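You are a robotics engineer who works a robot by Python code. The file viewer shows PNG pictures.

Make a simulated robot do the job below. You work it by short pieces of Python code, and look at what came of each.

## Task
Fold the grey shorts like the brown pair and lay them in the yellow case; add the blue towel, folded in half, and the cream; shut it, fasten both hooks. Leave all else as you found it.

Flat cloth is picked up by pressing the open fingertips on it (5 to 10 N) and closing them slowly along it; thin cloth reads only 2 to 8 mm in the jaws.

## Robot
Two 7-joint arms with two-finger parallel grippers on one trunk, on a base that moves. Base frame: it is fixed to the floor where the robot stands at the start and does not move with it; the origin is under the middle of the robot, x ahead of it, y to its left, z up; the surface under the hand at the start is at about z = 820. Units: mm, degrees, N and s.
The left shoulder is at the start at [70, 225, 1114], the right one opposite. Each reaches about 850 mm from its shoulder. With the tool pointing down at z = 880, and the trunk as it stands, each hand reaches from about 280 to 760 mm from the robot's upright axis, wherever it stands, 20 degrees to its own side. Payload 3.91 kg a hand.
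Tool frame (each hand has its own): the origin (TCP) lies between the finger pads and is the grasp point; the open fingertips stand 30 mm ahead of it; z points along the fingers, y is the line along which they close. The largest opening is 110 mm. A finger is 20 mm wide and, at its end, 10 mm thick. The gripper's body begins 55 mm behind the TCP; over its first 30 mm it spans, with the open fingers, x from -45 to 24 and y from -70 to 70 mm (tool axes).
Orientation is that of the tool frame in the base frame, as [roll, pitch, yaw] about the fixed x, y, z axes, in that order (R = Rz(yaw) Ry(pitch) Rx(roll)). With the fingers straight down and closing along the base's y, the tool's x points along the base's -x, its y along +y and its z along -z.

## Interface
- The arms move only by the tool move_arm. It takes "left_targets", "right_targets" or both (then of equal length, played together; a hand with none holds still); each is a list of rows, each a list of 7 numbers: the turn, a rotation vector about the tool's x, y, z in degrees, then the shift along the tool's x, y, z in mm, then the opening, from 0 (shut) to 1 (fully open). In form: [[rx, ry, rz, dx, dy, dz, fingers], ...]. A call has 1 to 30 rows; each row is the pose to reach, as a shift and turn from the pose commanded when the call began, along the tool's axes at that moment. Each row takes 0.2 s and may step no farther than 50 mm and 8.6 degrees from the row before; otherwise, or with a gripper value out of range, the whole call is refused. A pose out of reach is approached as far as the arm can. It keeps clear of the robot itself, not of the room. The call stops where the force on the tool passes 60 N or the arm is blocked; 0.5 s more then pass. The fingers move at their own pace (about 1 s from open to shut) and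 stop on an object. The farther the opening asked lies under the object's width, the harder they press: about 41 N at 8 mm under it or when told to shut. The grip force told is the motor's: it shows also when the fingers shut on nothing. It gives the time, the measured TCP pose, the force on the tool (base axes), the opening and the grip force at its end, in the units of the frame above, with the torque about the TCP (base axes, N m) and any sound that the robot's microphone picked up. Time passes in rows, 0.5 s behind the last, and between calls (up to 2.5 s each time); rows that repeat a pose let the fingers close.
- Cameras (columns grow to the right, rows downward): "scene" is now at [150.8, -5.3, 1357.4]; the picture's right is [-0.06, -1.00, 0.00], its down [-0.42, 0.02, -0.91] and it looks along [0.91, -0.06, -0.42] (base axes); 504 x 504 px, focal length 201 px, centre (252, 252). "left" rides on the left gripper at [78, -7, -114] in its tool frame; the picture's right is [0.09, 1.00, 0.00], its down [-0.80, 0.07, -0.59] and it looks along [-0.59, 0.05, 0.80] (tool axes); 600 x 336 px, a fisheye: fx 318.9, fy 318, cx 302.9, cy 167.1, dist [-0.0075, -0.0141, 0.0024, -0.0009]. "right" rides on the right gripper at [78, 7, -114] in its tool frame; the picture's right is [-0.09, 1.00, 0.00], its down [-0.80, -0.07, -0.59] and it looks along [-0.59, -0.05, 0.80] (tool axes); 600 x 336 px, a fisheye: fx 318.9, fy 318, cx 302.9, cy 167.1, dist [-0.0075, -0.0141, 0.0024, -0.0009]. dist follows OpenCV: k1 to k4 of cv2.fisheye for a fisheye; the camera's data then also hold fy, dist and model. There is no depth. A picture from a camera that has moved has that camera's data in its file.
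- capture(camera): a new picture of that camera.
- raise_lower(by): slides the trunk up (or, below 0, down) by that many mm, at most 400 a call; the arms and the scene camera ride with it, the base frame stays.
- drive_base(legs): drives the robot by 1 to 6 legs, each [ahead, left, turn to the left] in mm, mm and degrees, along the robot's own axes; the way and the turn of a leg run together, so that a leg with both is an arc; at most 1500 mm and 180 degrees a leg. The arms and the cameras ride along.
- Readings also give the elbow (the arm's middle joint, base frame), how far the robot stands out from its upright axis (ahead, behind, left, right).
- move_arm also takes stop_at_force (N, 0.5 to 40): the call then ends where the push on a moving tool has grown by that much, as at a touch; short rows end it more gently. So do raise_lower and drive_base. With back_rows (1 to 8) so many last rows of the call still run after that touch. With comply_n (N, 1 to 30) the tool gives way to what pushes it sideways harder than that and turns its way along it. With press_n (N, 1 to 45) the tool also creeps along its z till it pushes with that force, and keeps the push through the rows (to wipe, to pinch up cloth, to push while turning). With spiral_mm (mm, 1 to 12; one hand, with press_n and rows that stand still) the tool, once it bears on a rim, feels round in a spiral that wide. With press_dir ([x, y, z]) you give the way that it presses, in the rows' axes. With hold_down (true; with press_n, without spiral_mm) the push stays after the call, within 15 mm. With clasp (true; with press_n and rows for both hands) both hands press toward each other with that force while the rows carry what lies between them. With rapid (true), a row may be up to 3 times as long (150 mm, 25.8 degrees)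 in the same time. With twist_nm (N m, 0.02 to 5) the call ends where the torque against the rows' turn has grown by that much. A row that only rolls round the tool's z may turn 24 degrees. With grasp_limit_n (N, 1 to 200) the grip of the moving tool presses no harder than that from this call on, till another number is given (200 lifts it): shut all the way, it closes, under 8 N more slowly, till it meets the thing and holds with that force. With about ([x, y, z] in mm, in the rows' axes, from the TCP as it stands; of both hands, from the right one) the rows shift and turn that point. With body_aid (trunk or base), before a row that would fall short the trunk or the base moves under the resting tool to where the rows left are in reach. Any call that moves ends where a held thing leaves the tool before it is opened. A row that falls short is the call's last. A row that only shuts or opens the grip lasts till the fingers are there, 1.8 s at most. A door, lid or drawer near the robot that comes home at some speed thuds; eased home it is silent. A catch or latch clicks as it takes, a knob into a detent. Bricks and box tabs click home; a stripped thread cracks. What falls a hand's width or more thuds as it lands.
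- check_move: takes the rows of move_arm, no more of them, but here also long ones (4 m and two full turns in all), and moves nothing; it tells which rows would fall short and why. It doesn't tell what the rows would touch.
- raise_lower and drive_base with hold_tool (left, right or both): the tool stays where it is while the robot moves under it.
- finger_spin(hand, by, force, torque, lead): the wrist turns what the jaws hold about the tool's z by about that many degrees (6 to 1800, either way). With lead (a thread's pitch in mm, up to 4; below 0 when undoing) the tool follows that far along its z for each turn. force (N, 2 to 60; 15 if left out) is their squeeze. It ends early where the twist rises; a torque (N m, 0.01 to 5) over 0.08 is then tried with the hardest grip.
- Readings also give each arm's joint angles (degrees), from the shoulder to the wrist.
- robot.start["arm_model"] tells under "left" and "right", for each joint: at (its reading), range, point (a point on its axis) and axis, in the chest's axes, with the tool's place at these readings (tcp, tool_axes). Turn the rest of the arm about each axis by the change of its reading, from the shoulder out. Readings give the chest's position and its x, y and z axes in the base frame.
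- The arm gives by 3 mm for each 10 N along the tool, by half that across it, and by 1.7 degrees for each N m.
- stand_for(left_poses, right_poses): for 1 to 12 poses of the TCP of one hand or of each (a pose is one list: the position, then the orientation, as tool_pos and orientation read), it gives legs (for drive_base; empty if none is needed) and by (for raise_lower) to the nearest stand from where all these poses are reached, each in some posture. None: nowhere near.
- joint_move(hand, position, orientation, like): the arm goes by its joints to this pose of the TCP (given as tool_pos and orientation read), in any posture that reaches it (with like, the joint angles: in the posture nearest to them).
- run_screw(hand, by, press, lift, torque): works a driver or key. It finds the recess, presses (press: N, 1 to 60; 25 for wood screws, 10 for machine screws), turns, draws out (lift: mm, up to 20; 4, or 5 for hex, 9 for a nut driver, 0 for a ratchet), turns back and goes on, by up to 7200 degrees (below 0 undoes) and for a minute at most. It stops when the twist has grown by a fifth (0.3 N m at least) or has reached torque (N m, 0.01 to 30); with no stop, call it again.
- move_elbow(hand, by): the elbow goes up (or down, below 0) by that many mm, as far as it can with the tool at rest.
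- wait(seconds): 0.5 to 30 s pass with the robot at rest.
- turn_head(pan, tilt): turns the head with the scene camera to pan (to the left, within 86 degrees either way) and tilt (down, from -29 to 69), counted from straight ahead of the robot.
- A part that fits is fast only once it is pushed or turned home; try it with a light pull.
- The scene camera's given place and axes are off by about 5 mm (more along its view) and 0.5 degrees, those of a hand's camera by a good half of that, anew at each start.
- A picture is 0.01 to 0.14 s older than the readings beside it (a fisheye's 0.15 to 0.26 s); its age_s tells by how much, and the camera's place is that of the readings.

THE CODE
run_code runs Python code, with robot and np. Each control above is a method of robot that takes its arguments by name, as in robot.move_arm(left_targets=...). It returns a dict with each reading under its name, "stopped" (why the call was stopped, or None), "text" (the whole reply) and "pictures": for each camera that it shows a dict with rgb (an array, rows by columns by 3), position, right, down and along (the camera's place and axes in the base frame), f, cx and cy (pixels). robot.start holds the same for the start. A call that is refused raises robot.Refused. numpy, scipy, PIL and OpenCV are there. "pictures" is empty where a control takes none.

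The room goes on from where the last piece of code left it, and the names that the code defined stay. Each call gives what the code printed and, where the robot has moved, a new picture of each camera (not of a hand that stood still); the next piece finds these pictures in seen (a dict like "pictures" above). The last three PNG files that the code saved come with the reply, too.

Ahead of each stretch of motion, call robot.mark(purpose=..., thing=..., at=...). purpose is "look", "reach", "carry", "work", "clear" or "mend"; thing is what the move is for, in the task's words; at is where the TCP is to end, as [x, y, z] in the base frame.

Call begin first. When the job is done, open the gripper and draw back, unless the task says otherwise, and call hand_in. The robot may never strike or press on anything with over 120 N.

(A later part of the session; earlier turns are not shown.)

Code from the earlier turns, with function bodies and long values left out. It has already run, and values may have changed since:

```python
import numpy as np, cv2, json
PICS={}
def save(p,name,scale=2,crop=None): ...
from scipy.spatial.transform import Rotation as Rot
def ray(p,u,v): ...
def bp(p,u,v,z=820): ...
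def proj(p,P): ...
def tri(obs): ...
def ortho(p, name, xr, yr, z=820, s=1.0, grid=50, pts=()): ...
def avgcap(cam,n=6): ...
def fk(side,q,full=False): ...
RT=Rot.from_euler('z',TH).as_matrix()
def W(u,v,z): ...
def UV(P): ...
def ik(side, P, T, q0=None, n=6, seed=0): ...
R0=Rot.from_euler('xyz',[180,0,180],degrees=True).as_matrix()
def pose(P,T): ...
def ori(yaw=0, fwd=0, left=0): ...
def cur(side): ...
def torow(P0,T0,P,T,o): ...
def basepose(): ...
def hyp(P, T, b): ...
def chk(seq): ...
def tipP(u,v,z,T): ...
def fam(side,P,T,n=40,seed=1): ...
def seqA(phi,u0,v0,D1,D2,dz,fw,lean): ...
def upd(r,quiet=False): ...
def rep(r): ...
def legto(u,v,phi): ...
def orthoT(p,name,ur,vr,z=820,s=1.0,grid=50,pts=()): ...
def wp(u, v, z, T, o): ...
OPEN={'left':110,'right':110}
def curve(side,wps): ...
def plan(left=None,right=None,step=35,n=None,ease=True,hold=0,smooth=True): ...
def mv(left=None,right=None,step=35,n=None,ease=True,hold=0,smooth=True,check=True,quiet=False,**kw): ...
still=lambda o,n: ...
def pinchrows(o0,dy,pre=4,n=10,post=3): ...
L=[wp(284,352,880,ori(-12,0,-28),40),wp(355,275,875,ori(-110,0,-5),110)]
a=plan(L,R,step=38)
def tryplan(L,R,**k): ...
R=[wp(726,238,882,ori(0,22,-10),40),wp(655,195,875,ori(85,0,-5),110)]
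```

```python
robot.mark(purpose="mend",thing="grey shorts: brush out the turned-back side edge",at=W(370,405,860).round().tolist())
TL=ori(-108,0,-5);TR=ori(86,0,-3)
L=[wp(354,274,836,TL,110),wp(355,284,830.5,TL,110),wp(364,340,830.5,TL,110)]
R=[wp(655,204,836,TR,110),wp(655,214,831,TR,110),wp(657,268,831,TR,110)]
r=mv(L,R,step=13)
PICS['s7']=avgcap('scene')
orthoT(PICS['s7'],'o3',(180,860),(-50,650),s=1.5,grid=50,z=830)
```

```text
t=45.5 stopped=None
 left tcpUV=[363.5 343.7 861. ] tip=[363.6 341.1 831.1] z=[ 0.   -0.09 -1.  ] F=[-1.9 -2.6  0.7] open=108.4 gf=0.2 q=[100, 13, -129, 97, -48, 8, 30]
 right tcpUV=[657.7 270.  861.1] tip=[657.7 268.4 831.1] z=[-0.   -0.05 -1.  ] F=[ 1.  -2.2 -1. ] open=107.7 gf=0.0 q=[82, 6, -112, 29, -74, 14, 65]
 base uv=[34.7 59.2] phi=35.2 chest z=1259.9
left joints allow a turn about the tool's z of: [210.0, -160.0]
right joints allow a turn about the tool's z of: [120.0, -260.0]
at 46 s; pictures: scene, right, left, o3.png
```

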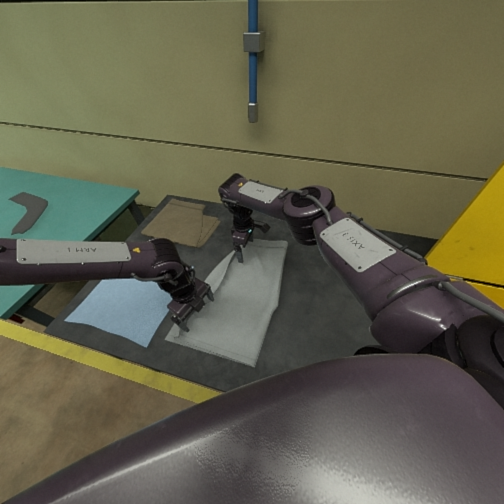

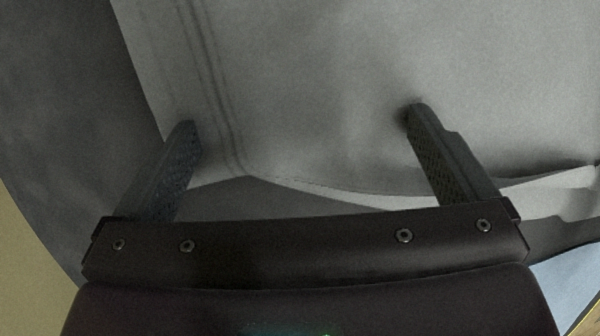

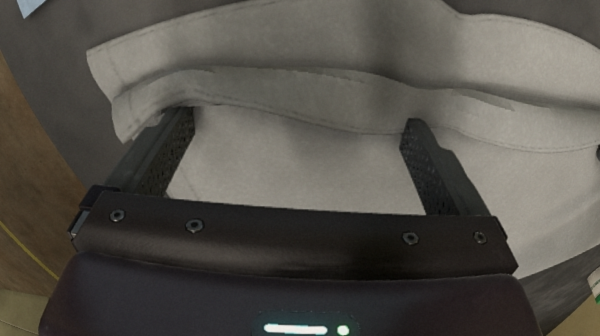

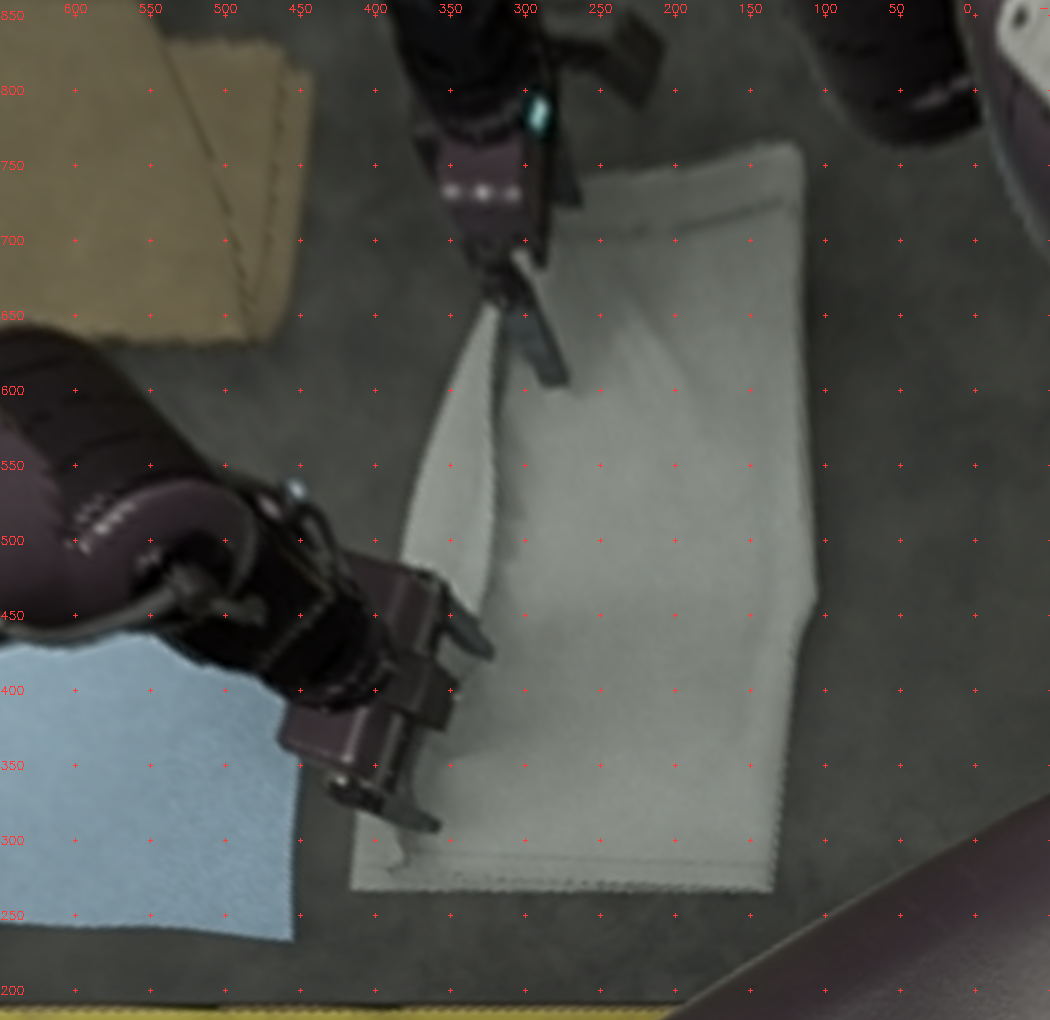

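```python
L=[wp(366,356,836,TL,110),wp(372,410,838,TL,110),wp(375,425,875,TL,110)]
R=[wp(652,280,838,ori(88,0,0),110),wp(635,322,840,ori(88,0,0),110),wp(625,325,880,ori(88,0,0),110)]
r=mv(L,R,step=18)
PICS['s7']=avgcap('scene')
orthoT(PICS['s7'],'o3',(180,860),(-50,650),s=1.5,grid=50,z=830)
```

```text
t=48.3 stopped=None
 left tcpUV=[374.8 427.5 904.6] tip=[374.9 424.8 874.7] z=[ 0.   -0.09 -1.  ] F=[-1.2  1.4 -0.9] open=108.4 gf=0.1 q=[102, 23, -125, 92, -57, 14, 16]
 right tcpUV=[623.6 324.9 910.4] tip=[623.5 325.1 880.4] z=[-0.  0. -1.] F=[-0.  -1.5 -0.4] open=107.7 gf=0.1 q=[88, 5, -110, 37, -75, 14, 71]
 base uv=[34.7 59.2] phi=35.2 chest z=1259.8
left joints allow a turn about the tool's z of: [200.0, -170.0]
right joints allow a turn about the tool's z of: [110.0, -270.0]
at 48 s; pictures: scene, right, left, o3.png
```

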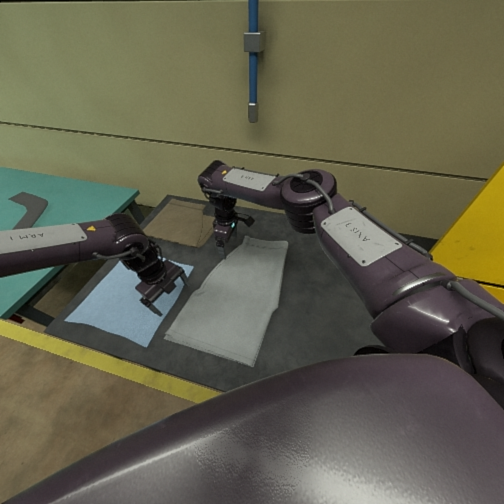

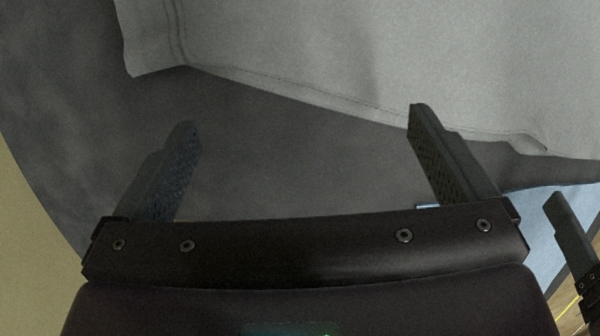

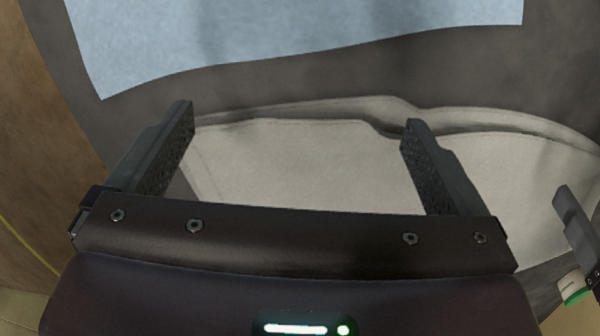

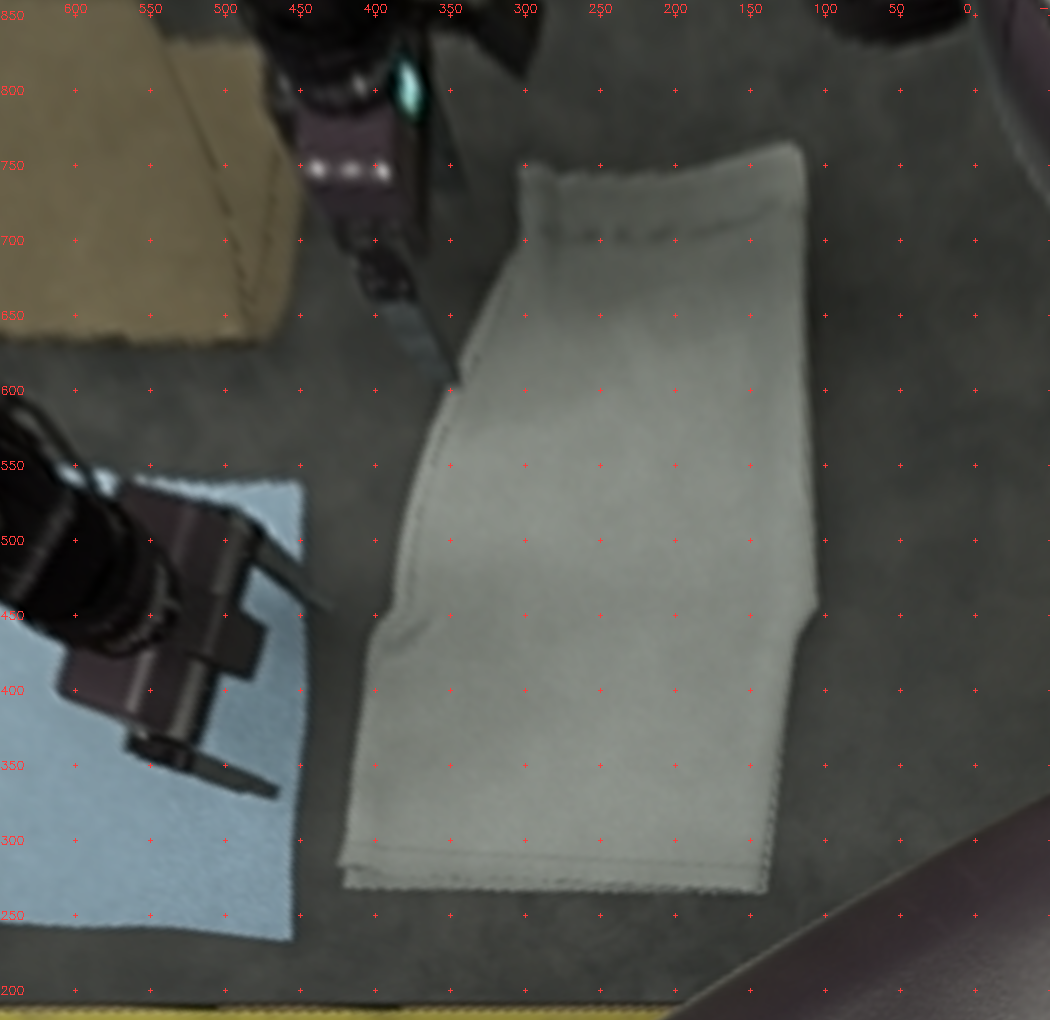

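```python
robot.mark(purpose="reach",thing="grey shorts: waistband",at=W(722,204,860).round().tolist())
upd(robot.drive_base(legs=[legto(105,204,0)]))
upd(robot.turn_head(pan=10,tilt=48),True)
TL=ori(-90,-6);TR=ori(90,-6)
L=[wp(722,272,880,TL,42)];R=[wp(722,135,880,TR,42)]
print(tryplan(L,R))
r=mv(L,R)
PICS['l6']=avgcap('left');PICS['r6']=avgcap('right');PICS['s8']=avgcap('scene')
orthoT(PICS['l6'],'o1',(600,860),(40,400),s=3,grid=20,z=830)
orthoT(PICS['r6'],'o2',(600,860),(40,400),s=3,grid=20,z=830)
orthoT(PICS['s8'],'o3',(180,960),(-50,850),s=1.4,grid=50,z=828)
```

```text
t=50.8 stopped=None
 left tcpUV=[593.2 309.2 904.4] tip=[591.7 307.1 874.5] z=[-0.05 -0.07 -1.  ] F=[-1.1  0.2  1.4] open=108.4 gf=0.1 q=[102, 23, -125, 92, -57, 14, 16]
 right tcpUV=[737.5  82.5 909.7] tip=[737.4  82.6 879.7] z=[-0.  0. -1.] F=[-0.5 -0.7 -1. ] open=107.7 gf=0.0 q=[88, 5, -110, 37, -75, 14, 71]
 base uv=[101.7 207.3] phi=-0.1 chest z=1259.8
(11, 'left hand would fall short: row 10, 11 (row 10: the arm would meet the other arm; short by 11.0 mm and 4.0 degrees; another posture of the arm reaches the last pose; with body_aid the robot looks for a place from which the rows are in reach)')
Traceback (most recent call last):
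  File "code27", line 8, in <module>
    r=mv(L,R)
  File "code14", line 34, in mv
    if 'every row is in reach' not in t: raise RuntimeError(t)
                                         ^^^^^^^^^^^^^^^^^^^^^
RuntimeError: left hand would fall short: row 10, 11 (row 10: the arm would meet the other arm; short by 11.0 mm and 4.0 degrees; another posture of the arm reaches the last pose; with body_aid the robot looks for a place from which the rows are in reach)
at 52 s; pictures: scene, right, left
```

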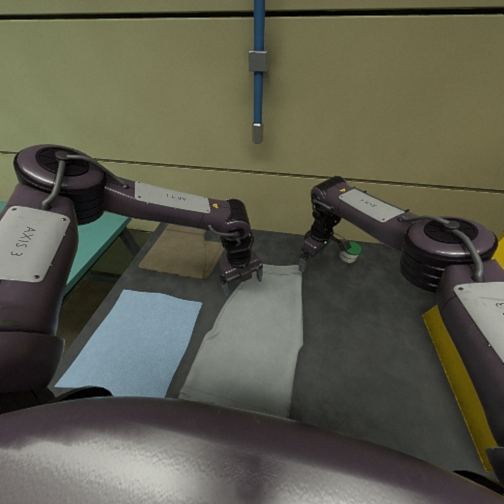

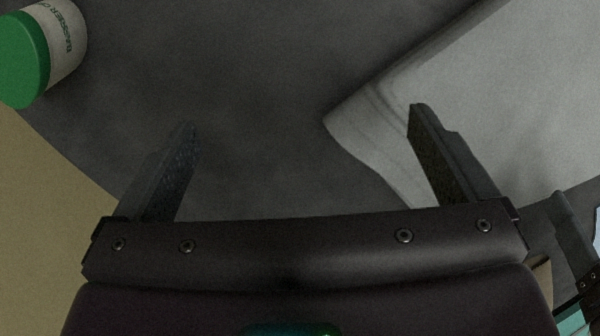

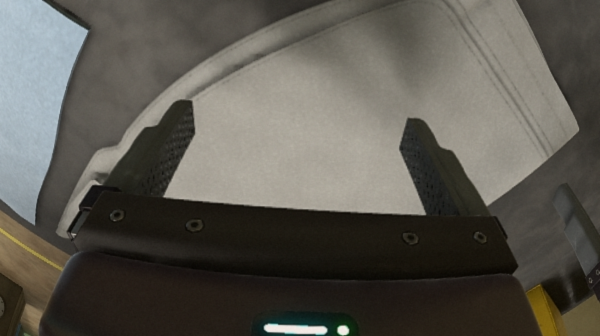

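```python
PICS['l6']=avgcap('left');PICS['r6']=avgcap('right');PICS['s8']=avgcap('scene')
orthoT(PICS['l6'],'o1',(560,860),(40,400),s=3,grid=20,z=830)
orthoT(PICS['r6'],'o2',(560,860),(40,400),s=3,grid=20,z=830)
orthoT(PICS['s8'],'o3',(180,960),(-50,850),s=1.4,grid=50,z=828)
def ori2(yaw,fwd,out):
    # lean sideways (about the closing axis) first, then tip forward about v
    return RT@Rot.from_euler('y',-fwd,degrees=True).as_matrix()@Rot.from_euler('x',out,degrees=True).as_matrix()@Rot.from_euler('z',yaw,degrees=True).as_matrix()@R0
b0=(101.7,207.3,-0.1,0);b1=(-120,207.3,-0.1,0)
for lean in(5,8,12):
    f=lambda u,z,fw:(tipP(u,274,z,ori2(-90,fw,-lean)),tipP(u,130,z,ori2(90,fw,lean)))
    print(lean,chk([(b0,*f(722,880,-6)),(b0,*f(722,822,-6)),(b0,*f(590,955,10)),(b1,*f(370,955,10)),(b1,*f(248,850,30)),(b1,*f(200,850,30))]))
```

```text
5 every row is in reach
8 every row is in reach
12 every row is in reach
at 52 s; pictures: scene, o1.png, o2.png, o3.png
```

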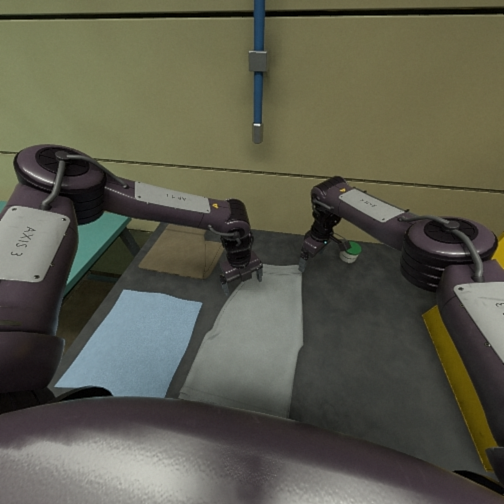

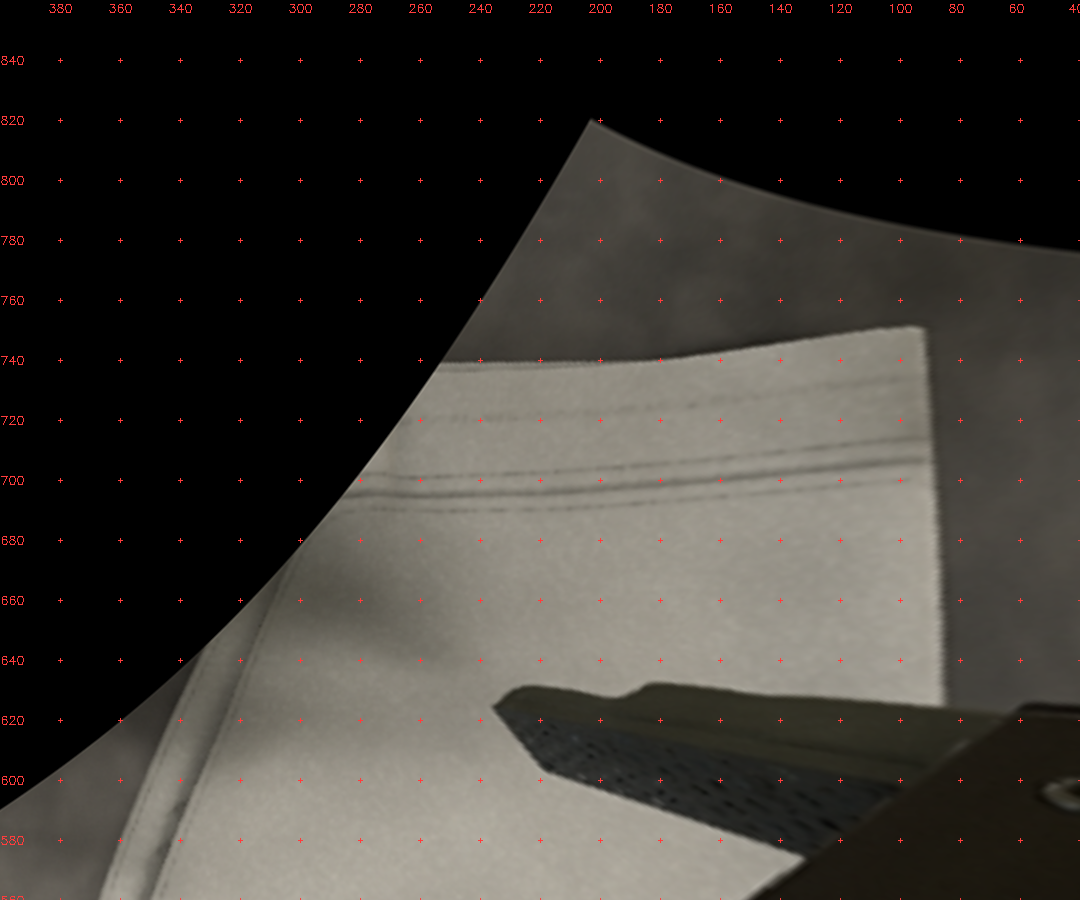

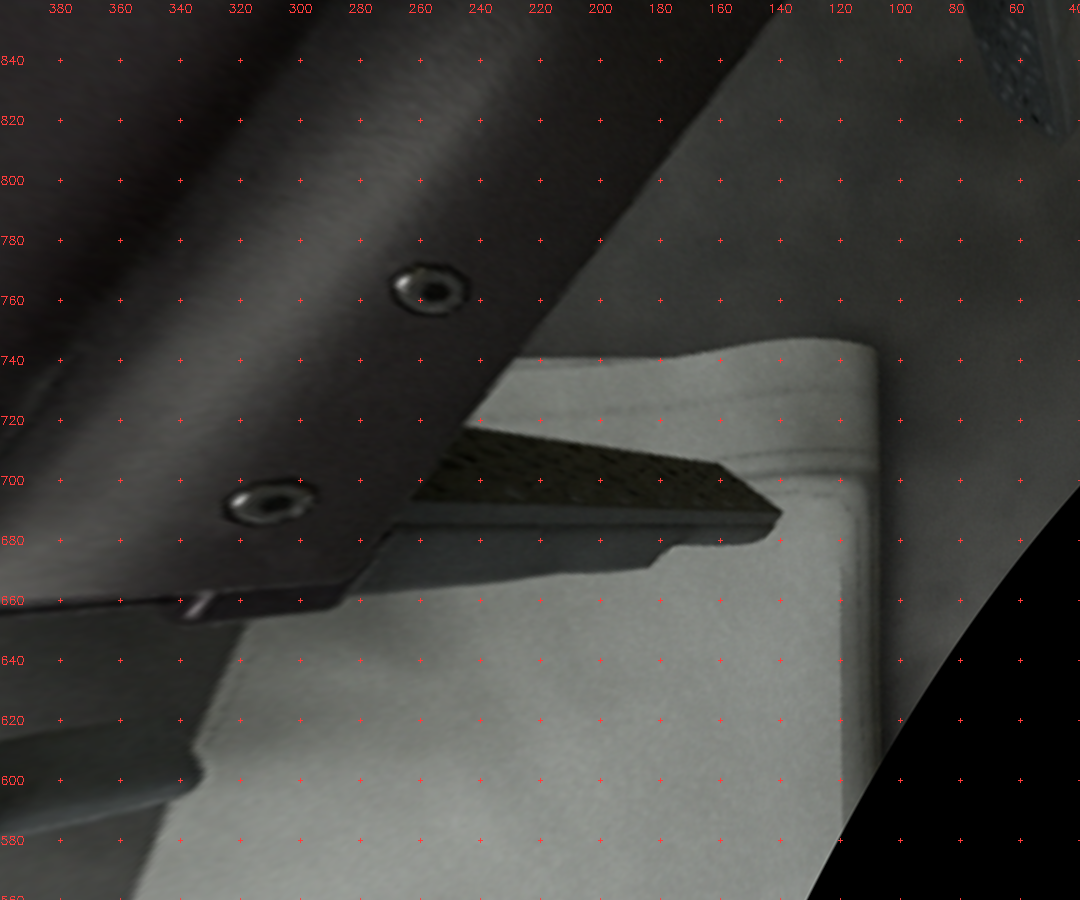

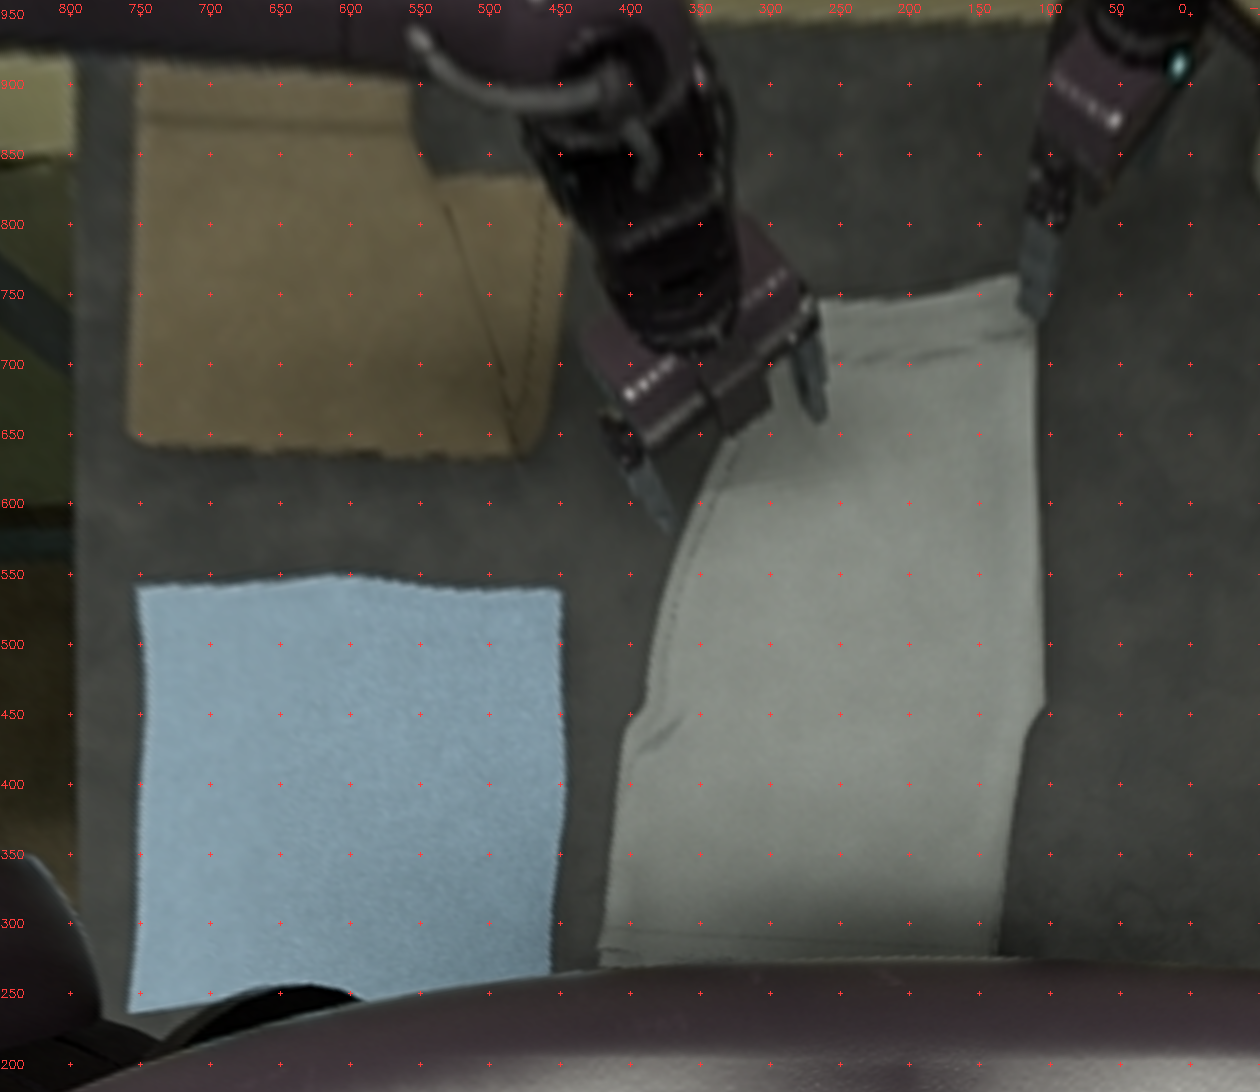

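```python
robot.mark(purpose="reach",thing="grey shorts: waistband",at=W(725,204,855).round().tolist())
TL=ori2(-90,-6,-7);TR=ori2(90,-6,7)
L=[wp(722,276,868,TL,48),wp(723,274,836,TL,48)];R=[wp(723,128,868,TR,48),wp(724,130,836,TR,48)]
r=mv(L,R,step=32)
PICS['l7']=avgcap('left');PICS['r7']=avgcap('right')
save(PICS['l7'],'c1',3,crop=(100,0,500,240));save(PICS['r7'],'c2',3,crop=(100,0,500,240))
```

```text
t=56.0 stopped=None
 left tcpUV=[729.  276.5 864.8] tip=[725.8 272.8 835.2] z=[-0.11 -0.12 -0.99] F=[-0.5 -0.5  1.7] open=48.5 gf=0.0 q=[83, -9, -135, 21, -62, 46, 43]
 right tcpUV=[728.1 125.8 865.9] tip=[725.  129.4 836.3] z=[-0.1   0.12 -0.99] F=[ 0.2 -1.3 -1. ] open=47.7 gf=0.0 q=[83, -8, -132, 21, -65, 43, 40]
 base uv=[101.8 207.5] phi=-0.1 chest z=1259.6
left joints allow a turn about the tool's z of: [230.0, -130.0]
right joints allow a turn about the tool's z of: [130.0, -230.0]
at 56 s; pictures: scene, right, left, c1.png, c2.png
```

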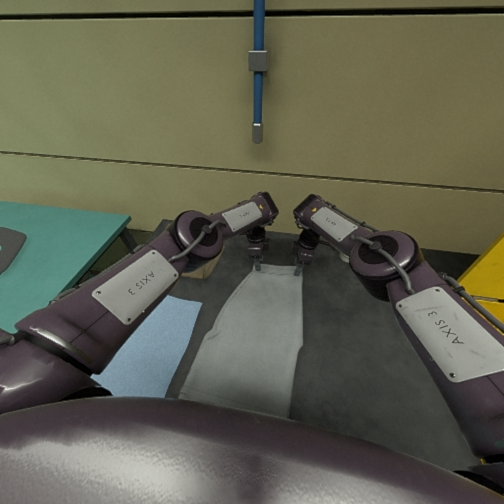

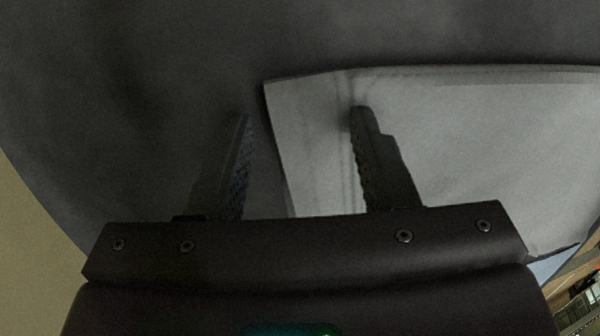

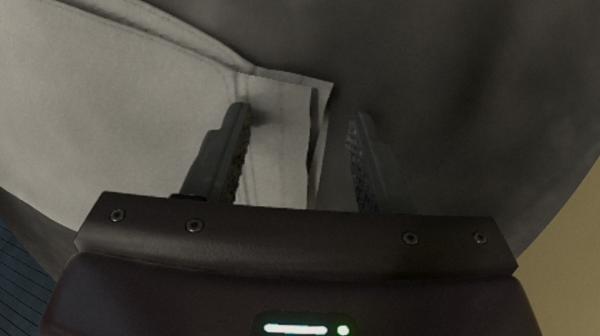

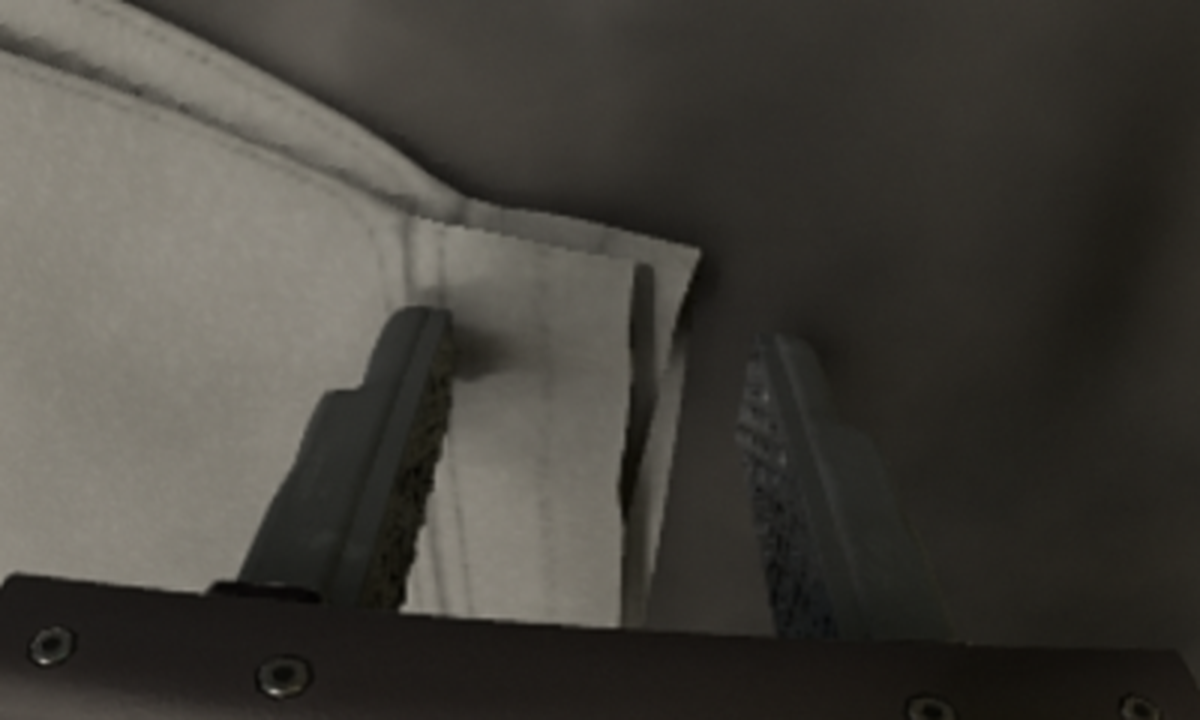

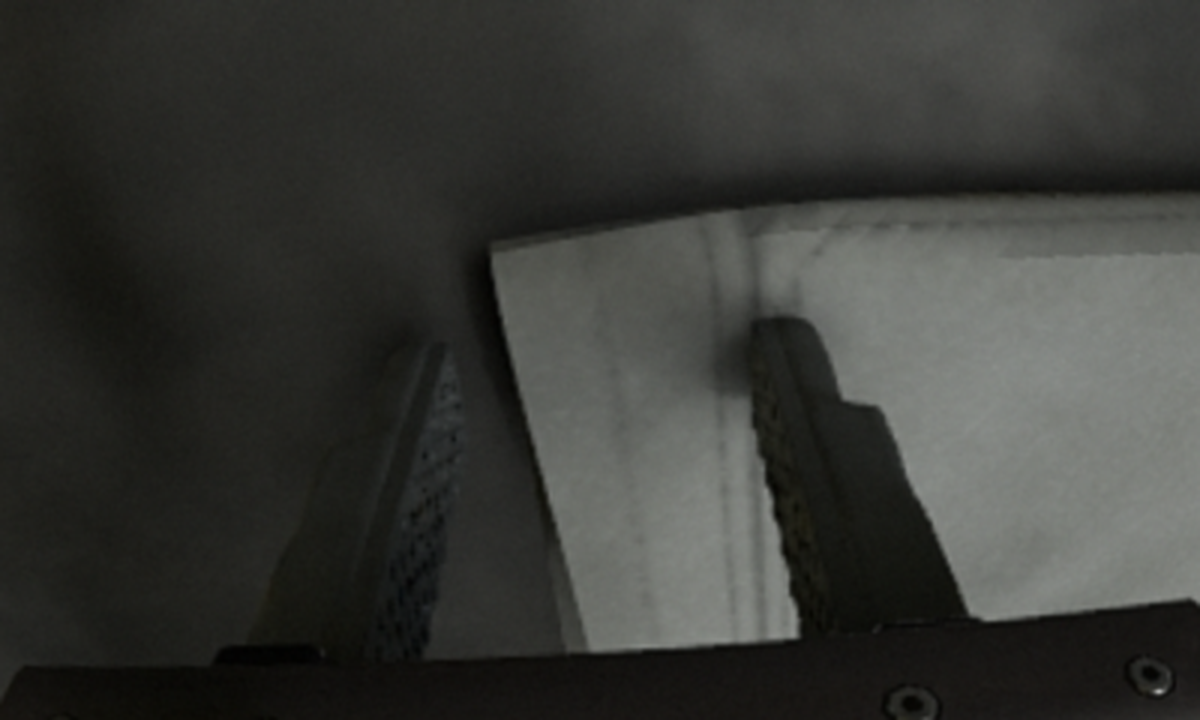

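```python
robot.mark(purpose="work",thing="grey shorts: pinch the waistband",at=W(706,204,855).round().tolist())
dn=lambda o,d,n:[[0,0,0,0,0,d*min(1,(i+1)/2),o/110] for i in range(n)]
r=upd(robot.move_arm(left_targets=dn(48,4,8),right_targets=dn(48,4,8),press_n=8))
```

```text
t=57.8 stopped=None
 left tcpUV=[727.1 275.  854.5] tip=[724.  271.4 824.9] z=[-0.11 -0.12 -0.99] F=[-2.2  0.7  8.2] open=48.1 gf=0.1 q=[81, -10, -138, 19, -60, 48, 45]
 right tcpUV=[726.2 127.1 854. ] tip=[723.2 130.7 824.4] z=[-0.1   0.12 -0.99] F=[ 2.1 -1.1  6.1] open=48.1 gf=0.1 q=[81, -9, -134, 20, -62, 44, 41]
 base uv=[101.8 207.4] phi=-0.1 chest z=1259.7
left joints allow a turn about the tool's z of: [230.0, -130.0]
right joints allow a turn about the tool's z of: [130.0, -230.0]
at 58 s; pictures: scene, right, left
```

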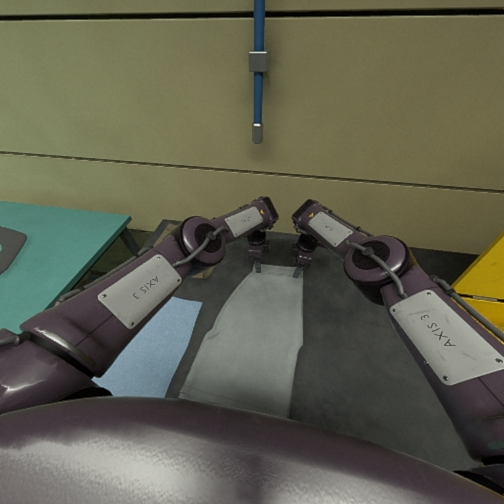

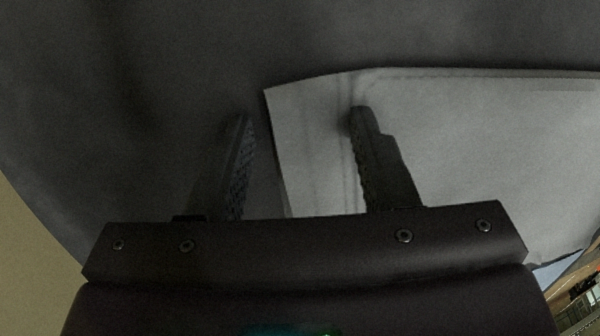

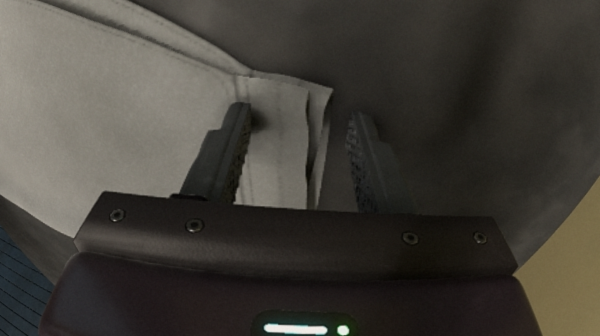

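```python
def pinchW(side,o0,shiftUV,pre=1,n=9,post=4):
    T=cur(side)[1];d=T.T@(RT@np.array(shiftUV,float))
    rows=[[0,0,0,0,0,0,o0/110]]*pre
    rows+=[[0,0,0,*[float(x) for x in d*(i+1)/n],o0/110*(1-(i+1)/n)] for i in range(n)]
    return rows+[rows[-1]]*post
r=upd(robot.move_arm(left_targets=pinchW('left',48,[-20,0,0]),right_targets=pinchW('right',48,[-20,0,0]),press_n=8))
OPEN.update(left=0,right=0)
save(avgcap('left'),'c1',4,crop=(160,20,440,220));save(avgcap('right'),'c2',4,crop=(160,20,440,220))
```

```text
t=60.8 stopped=None
 left tcpUV=[707.7 274.4 855.7] tip=[704.7 270.8 826.1] z=[-0.1  -0.12 -0.99] F=[1.1 0.1 7.8] open=8.1 gf=38.0 q=[83, -2, -121, 33, -66, 30, 42]
 right tcpUV=[705.8 128.  856.1] tip=[702.8 131.6 826.5] z=[-0.1   0.12 -0.99] F=[ 0.8 -0.7  8.1] open=8.1 gf=19.5 q=[83, 0, -118, 35, -67, 28, 40]
 base uv=[101.8 207.4] phi=-0.1 chest z=1259.7
left joints allow a turn about the tool's z of: [240.0, -150.0]
right joints allow a turn about the tool's z of: [160.0, -240.0]
at 61 s; pictures: scene, right, left, c1.png, c2.png
```

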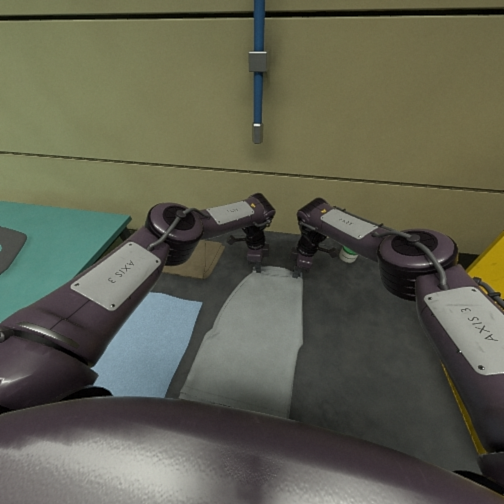

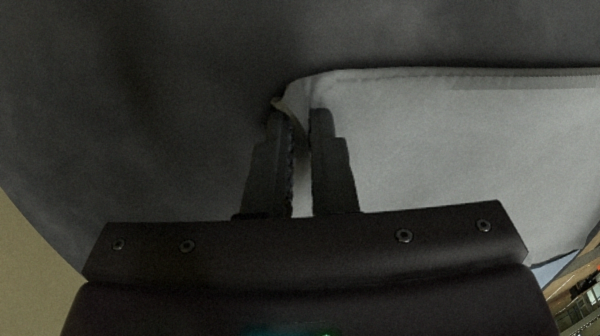

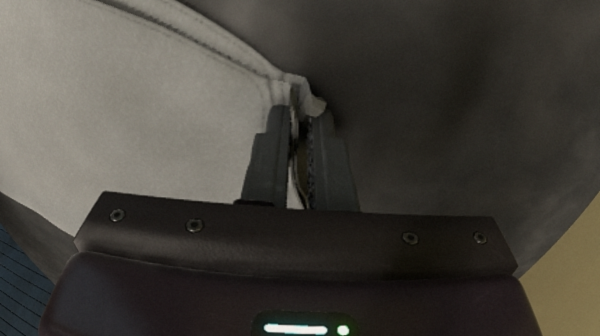

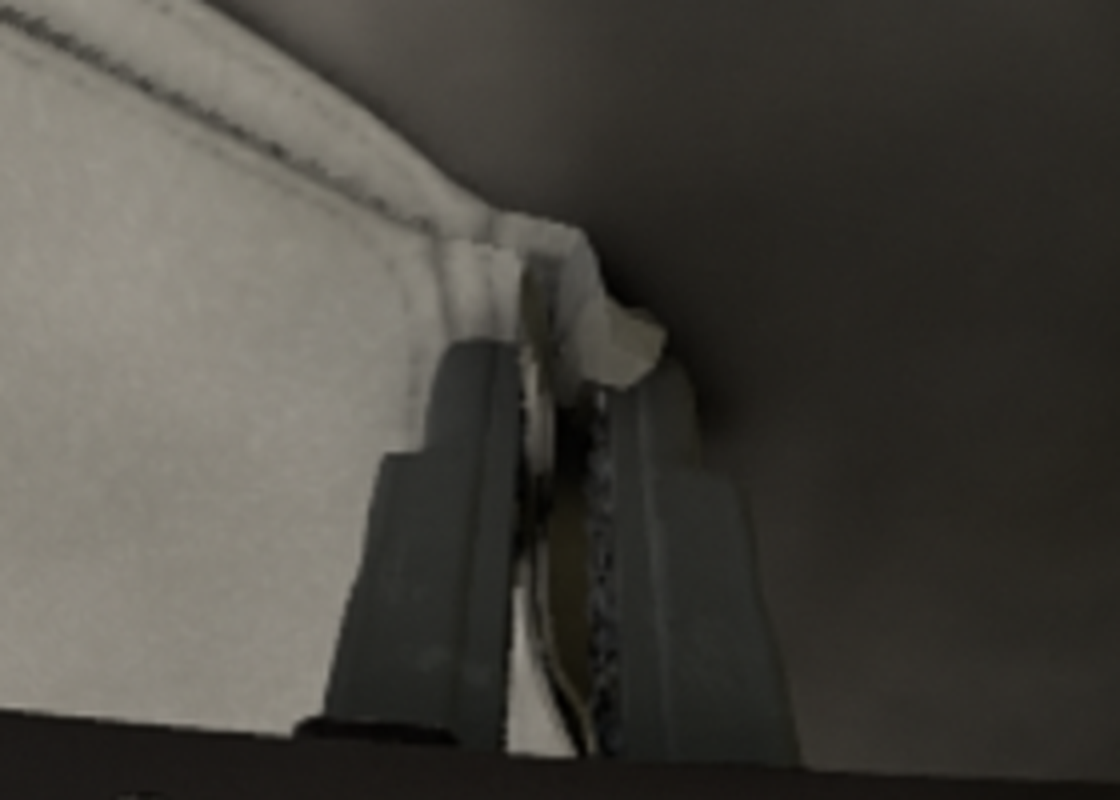

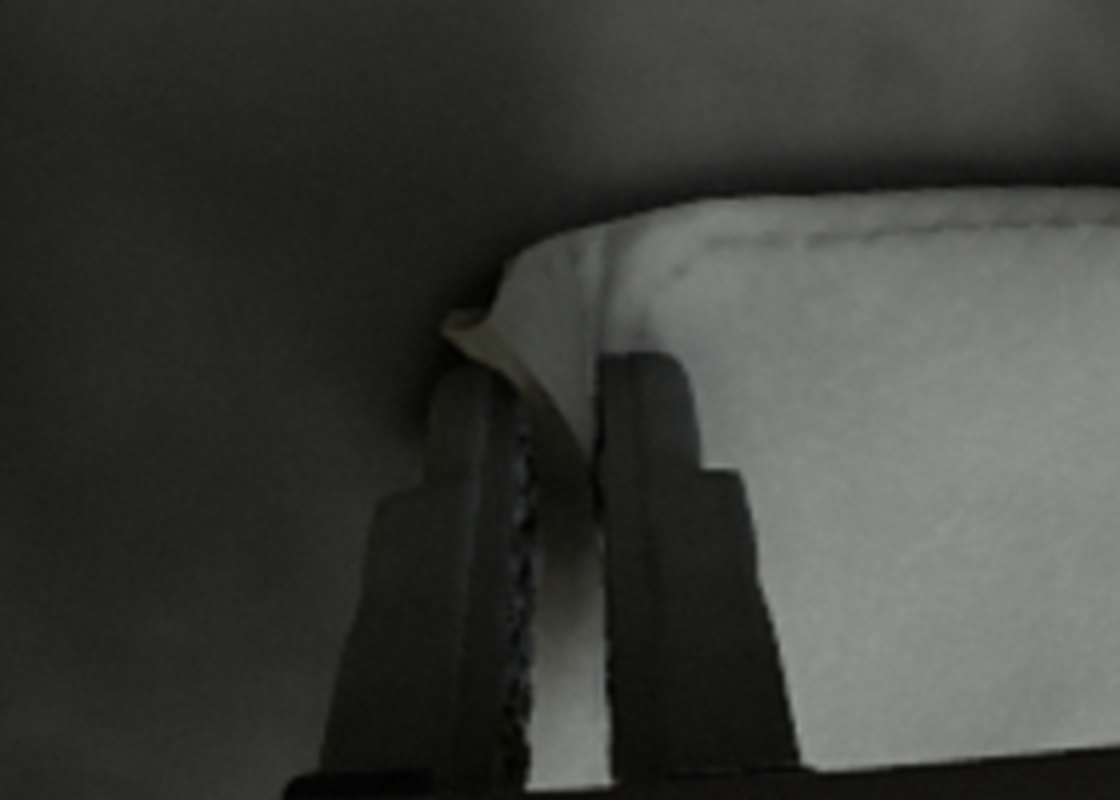

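```python
robot.mark(purpose="work",thing="grey shorts: fold the waist over the legs",at=W(580,204,995).round().tolist())
def both(u,z,fw,o=0,vl=271.5,vr=131,lean=7): return wp(u,vl,z,ori2(-90,fw,-lean),o),wp(u,vr,z,ori2(90,fw,lean),o)
def mvb(seq,**k): return mv([s[0] for s in seq],[s[1] for s in seq],**k)
r=mvb([both(698,846,-5),both(585,962,8)],n=11)
save(avgcap('scene'),'c1',4,crop=(140,200,380,420))
```

```text
t=63.4 stopped=None
 left tcpUV=[578.  275.8 988.1] tip=[582.  272.  958.6] z=[ 0.13 -0.13 -0.98] F=[-0.1 -4.  -0.4] open=6.7 gf=32.4 q=[99, 32, -103, 106, -71, 0, 73]
 right tcpUV=[577.7 125.9 988. ] tip=[581.9 129.8 958.6] z=[ 0.14  0.13 -0.98] F=[-0.   2.4 -0.8] open=6.3 gf=13.0 q=[98, 34, -101, 106, -72, -1, 72]
 base uv=[101.8 207.5] phi=-0.1 chest z=1259.5
left joints allow a turn about the tool's z of: [260.0, -100.0]
right joints allow a turn about the tool's z of: [100.0, -260.0]
at 63 s; pictures: scene, right, left, c1.png
```

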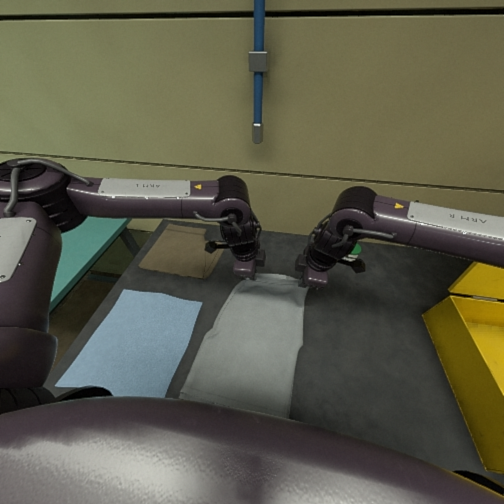

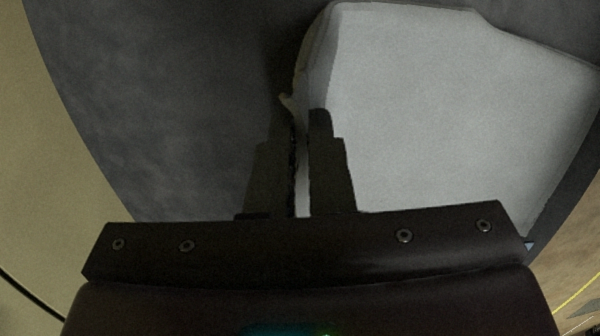

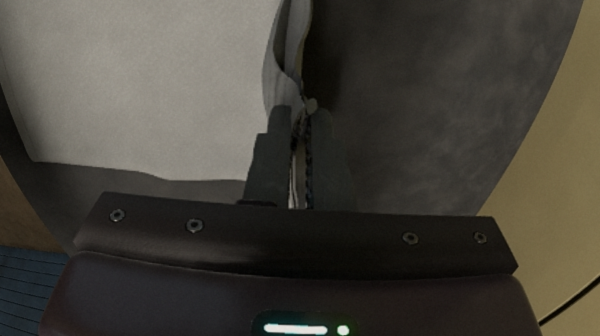

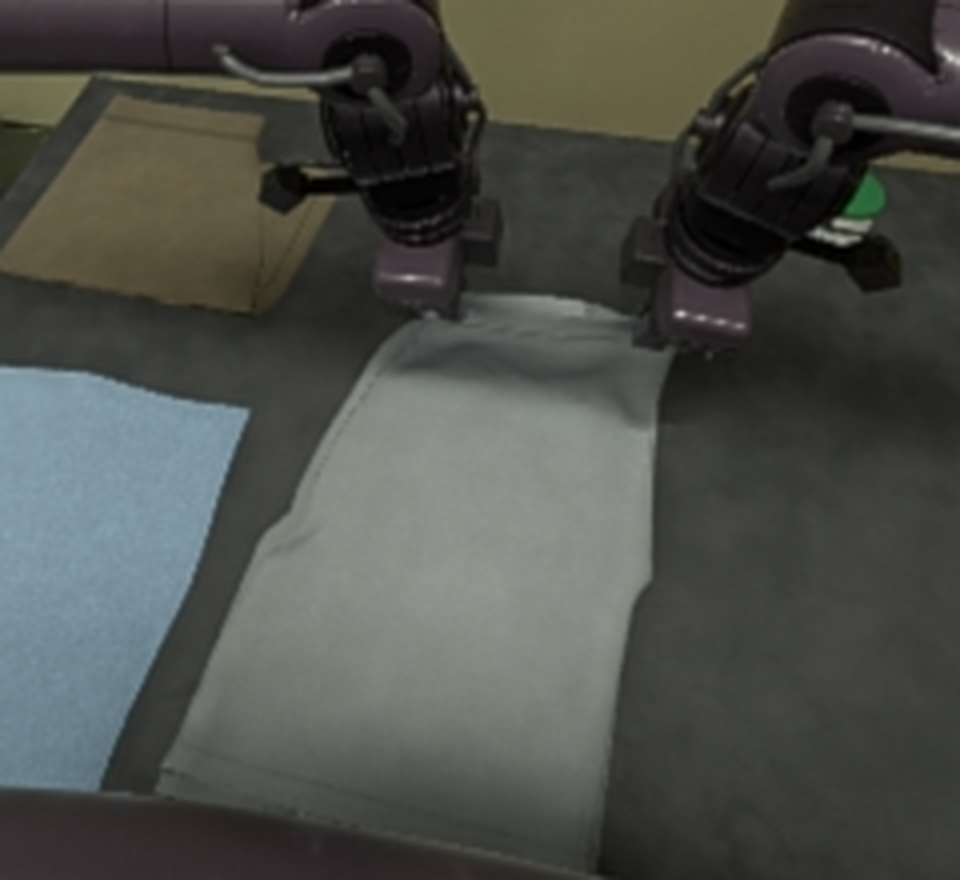

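```python
robot.mark(purpose="work",thing="grey shorts: fold the waist over the legs",at=W(235,204,872).round().tolist())
upd(robot.drive_base(legs=[legto(101.8-215,207.5,-0.1)]))
PICS['s9']=avgcap('scene')
orthoT(PICS['s9'],'o3',(150,700),(0,600),s=1.6,grid=50,z=828)
```

```text
t=65.7 stopped=None
 left tcpUV=[364.  276.9 987.8] tip=[367.9 273.1 958.3] z=[ 0.13 -0.13 -0.98] F=[-0.3 -2.1 -0.2] open=6.7 gf=32.3 q=[99, 32, -103, 106, -71, 0, 73]
 right tcpUV=[363.8 127.5 988.2] tip=[367.8 131.2 958.7] z=[ 0.14  0.12 -0.98] F=[-0.8  1.5 -1. ] open=6.3 gf=12.4 q=[98, 33, -101, 106, -72, -1, 72]
 base uv=[-114.3  209.5] phi=-0.2 chest z=1259.5
at 66 s; pictures: scene, right, left, o3.png
```

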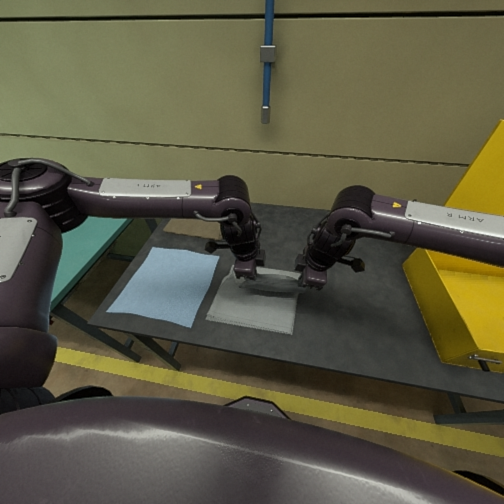

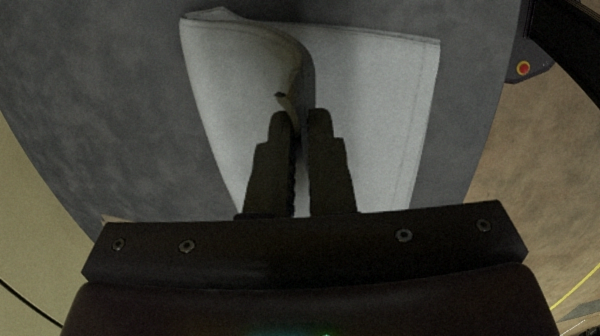

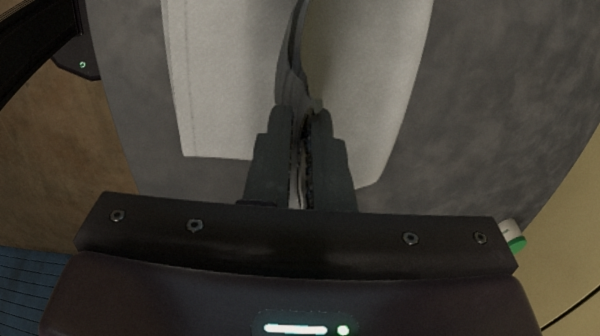

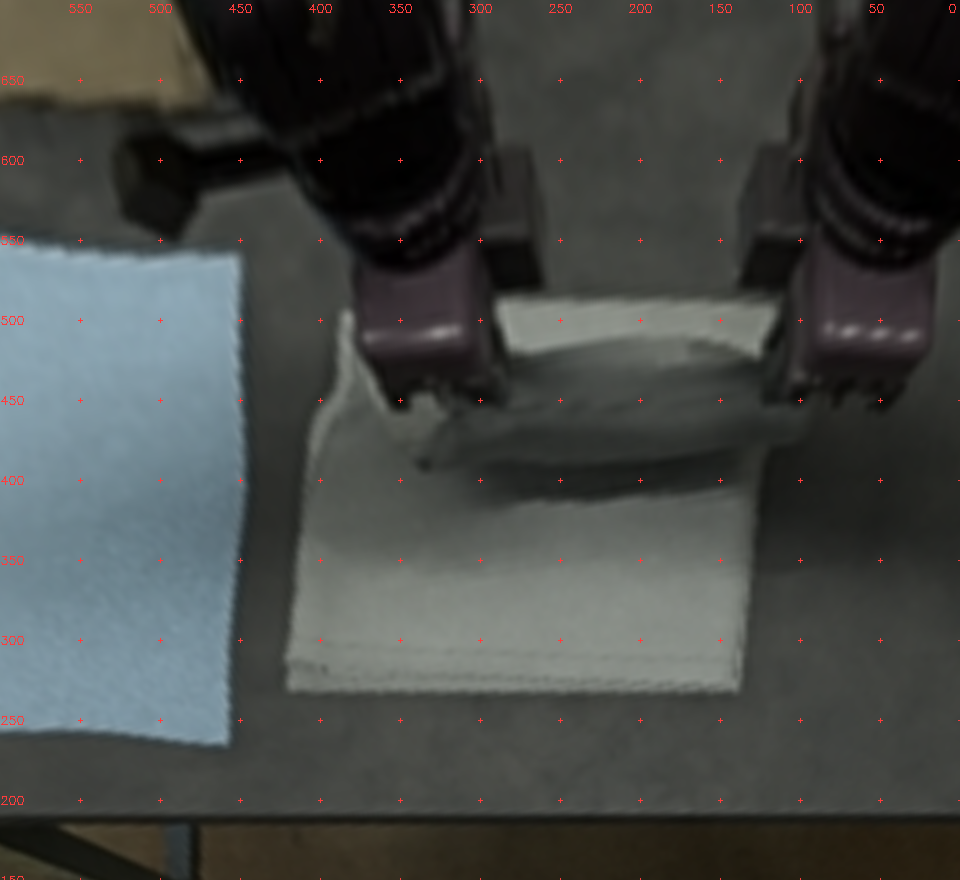

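```python
for fw in(45,40,35,30):
    seq=[both(300,893,fw*0.65,0,272,133),both(247,845,fw,0,272,133)]
    t=tryplan([s[0] for s in seq],[s[1] for s in seq],n=11);print(fw,t)
    if 'every row' in t[1]: break
r=mvb(seq,n=11);FW=fw
PICS['s9']=avgcap('scene')
orthoT(PICS['s9'],'o3',(150,700),(0,600),s=1.6,grid=50,z=832)
```

```text
45 (11, 'every row is in reach')
t=69.2 stopped=None
 left tcpUV=[226.4 275.8 865.7] tip=[247.4 272.2 844.6] z=[ 0.7  -0.12 -0.7 ] F=[-0.1  0.6  1.8] open=6.7 gf=31.4 q=[75, 24, -125, 127, -59, -80, 92]
 right tcpUV=[228.9 130.9 865. ] tip=[249.9 134.6 843.9] z=[ 0.7   0.12 -0.7 ] F=[-1.  -1.  -0.7] open=6.3 gf=12.6 q=[82, 24, -133, 129, -43, -78, 82]
 base uv=[-114.2  209.3] phi=-0.2 chest z=1260.2
left joints allow a turn about the tool's z of: [290.0, -280.0]
right joints allow a turn about the tool's z of: [280.0, -320.0]
at 69 s; pictures: scene, right, left, o3.png
```

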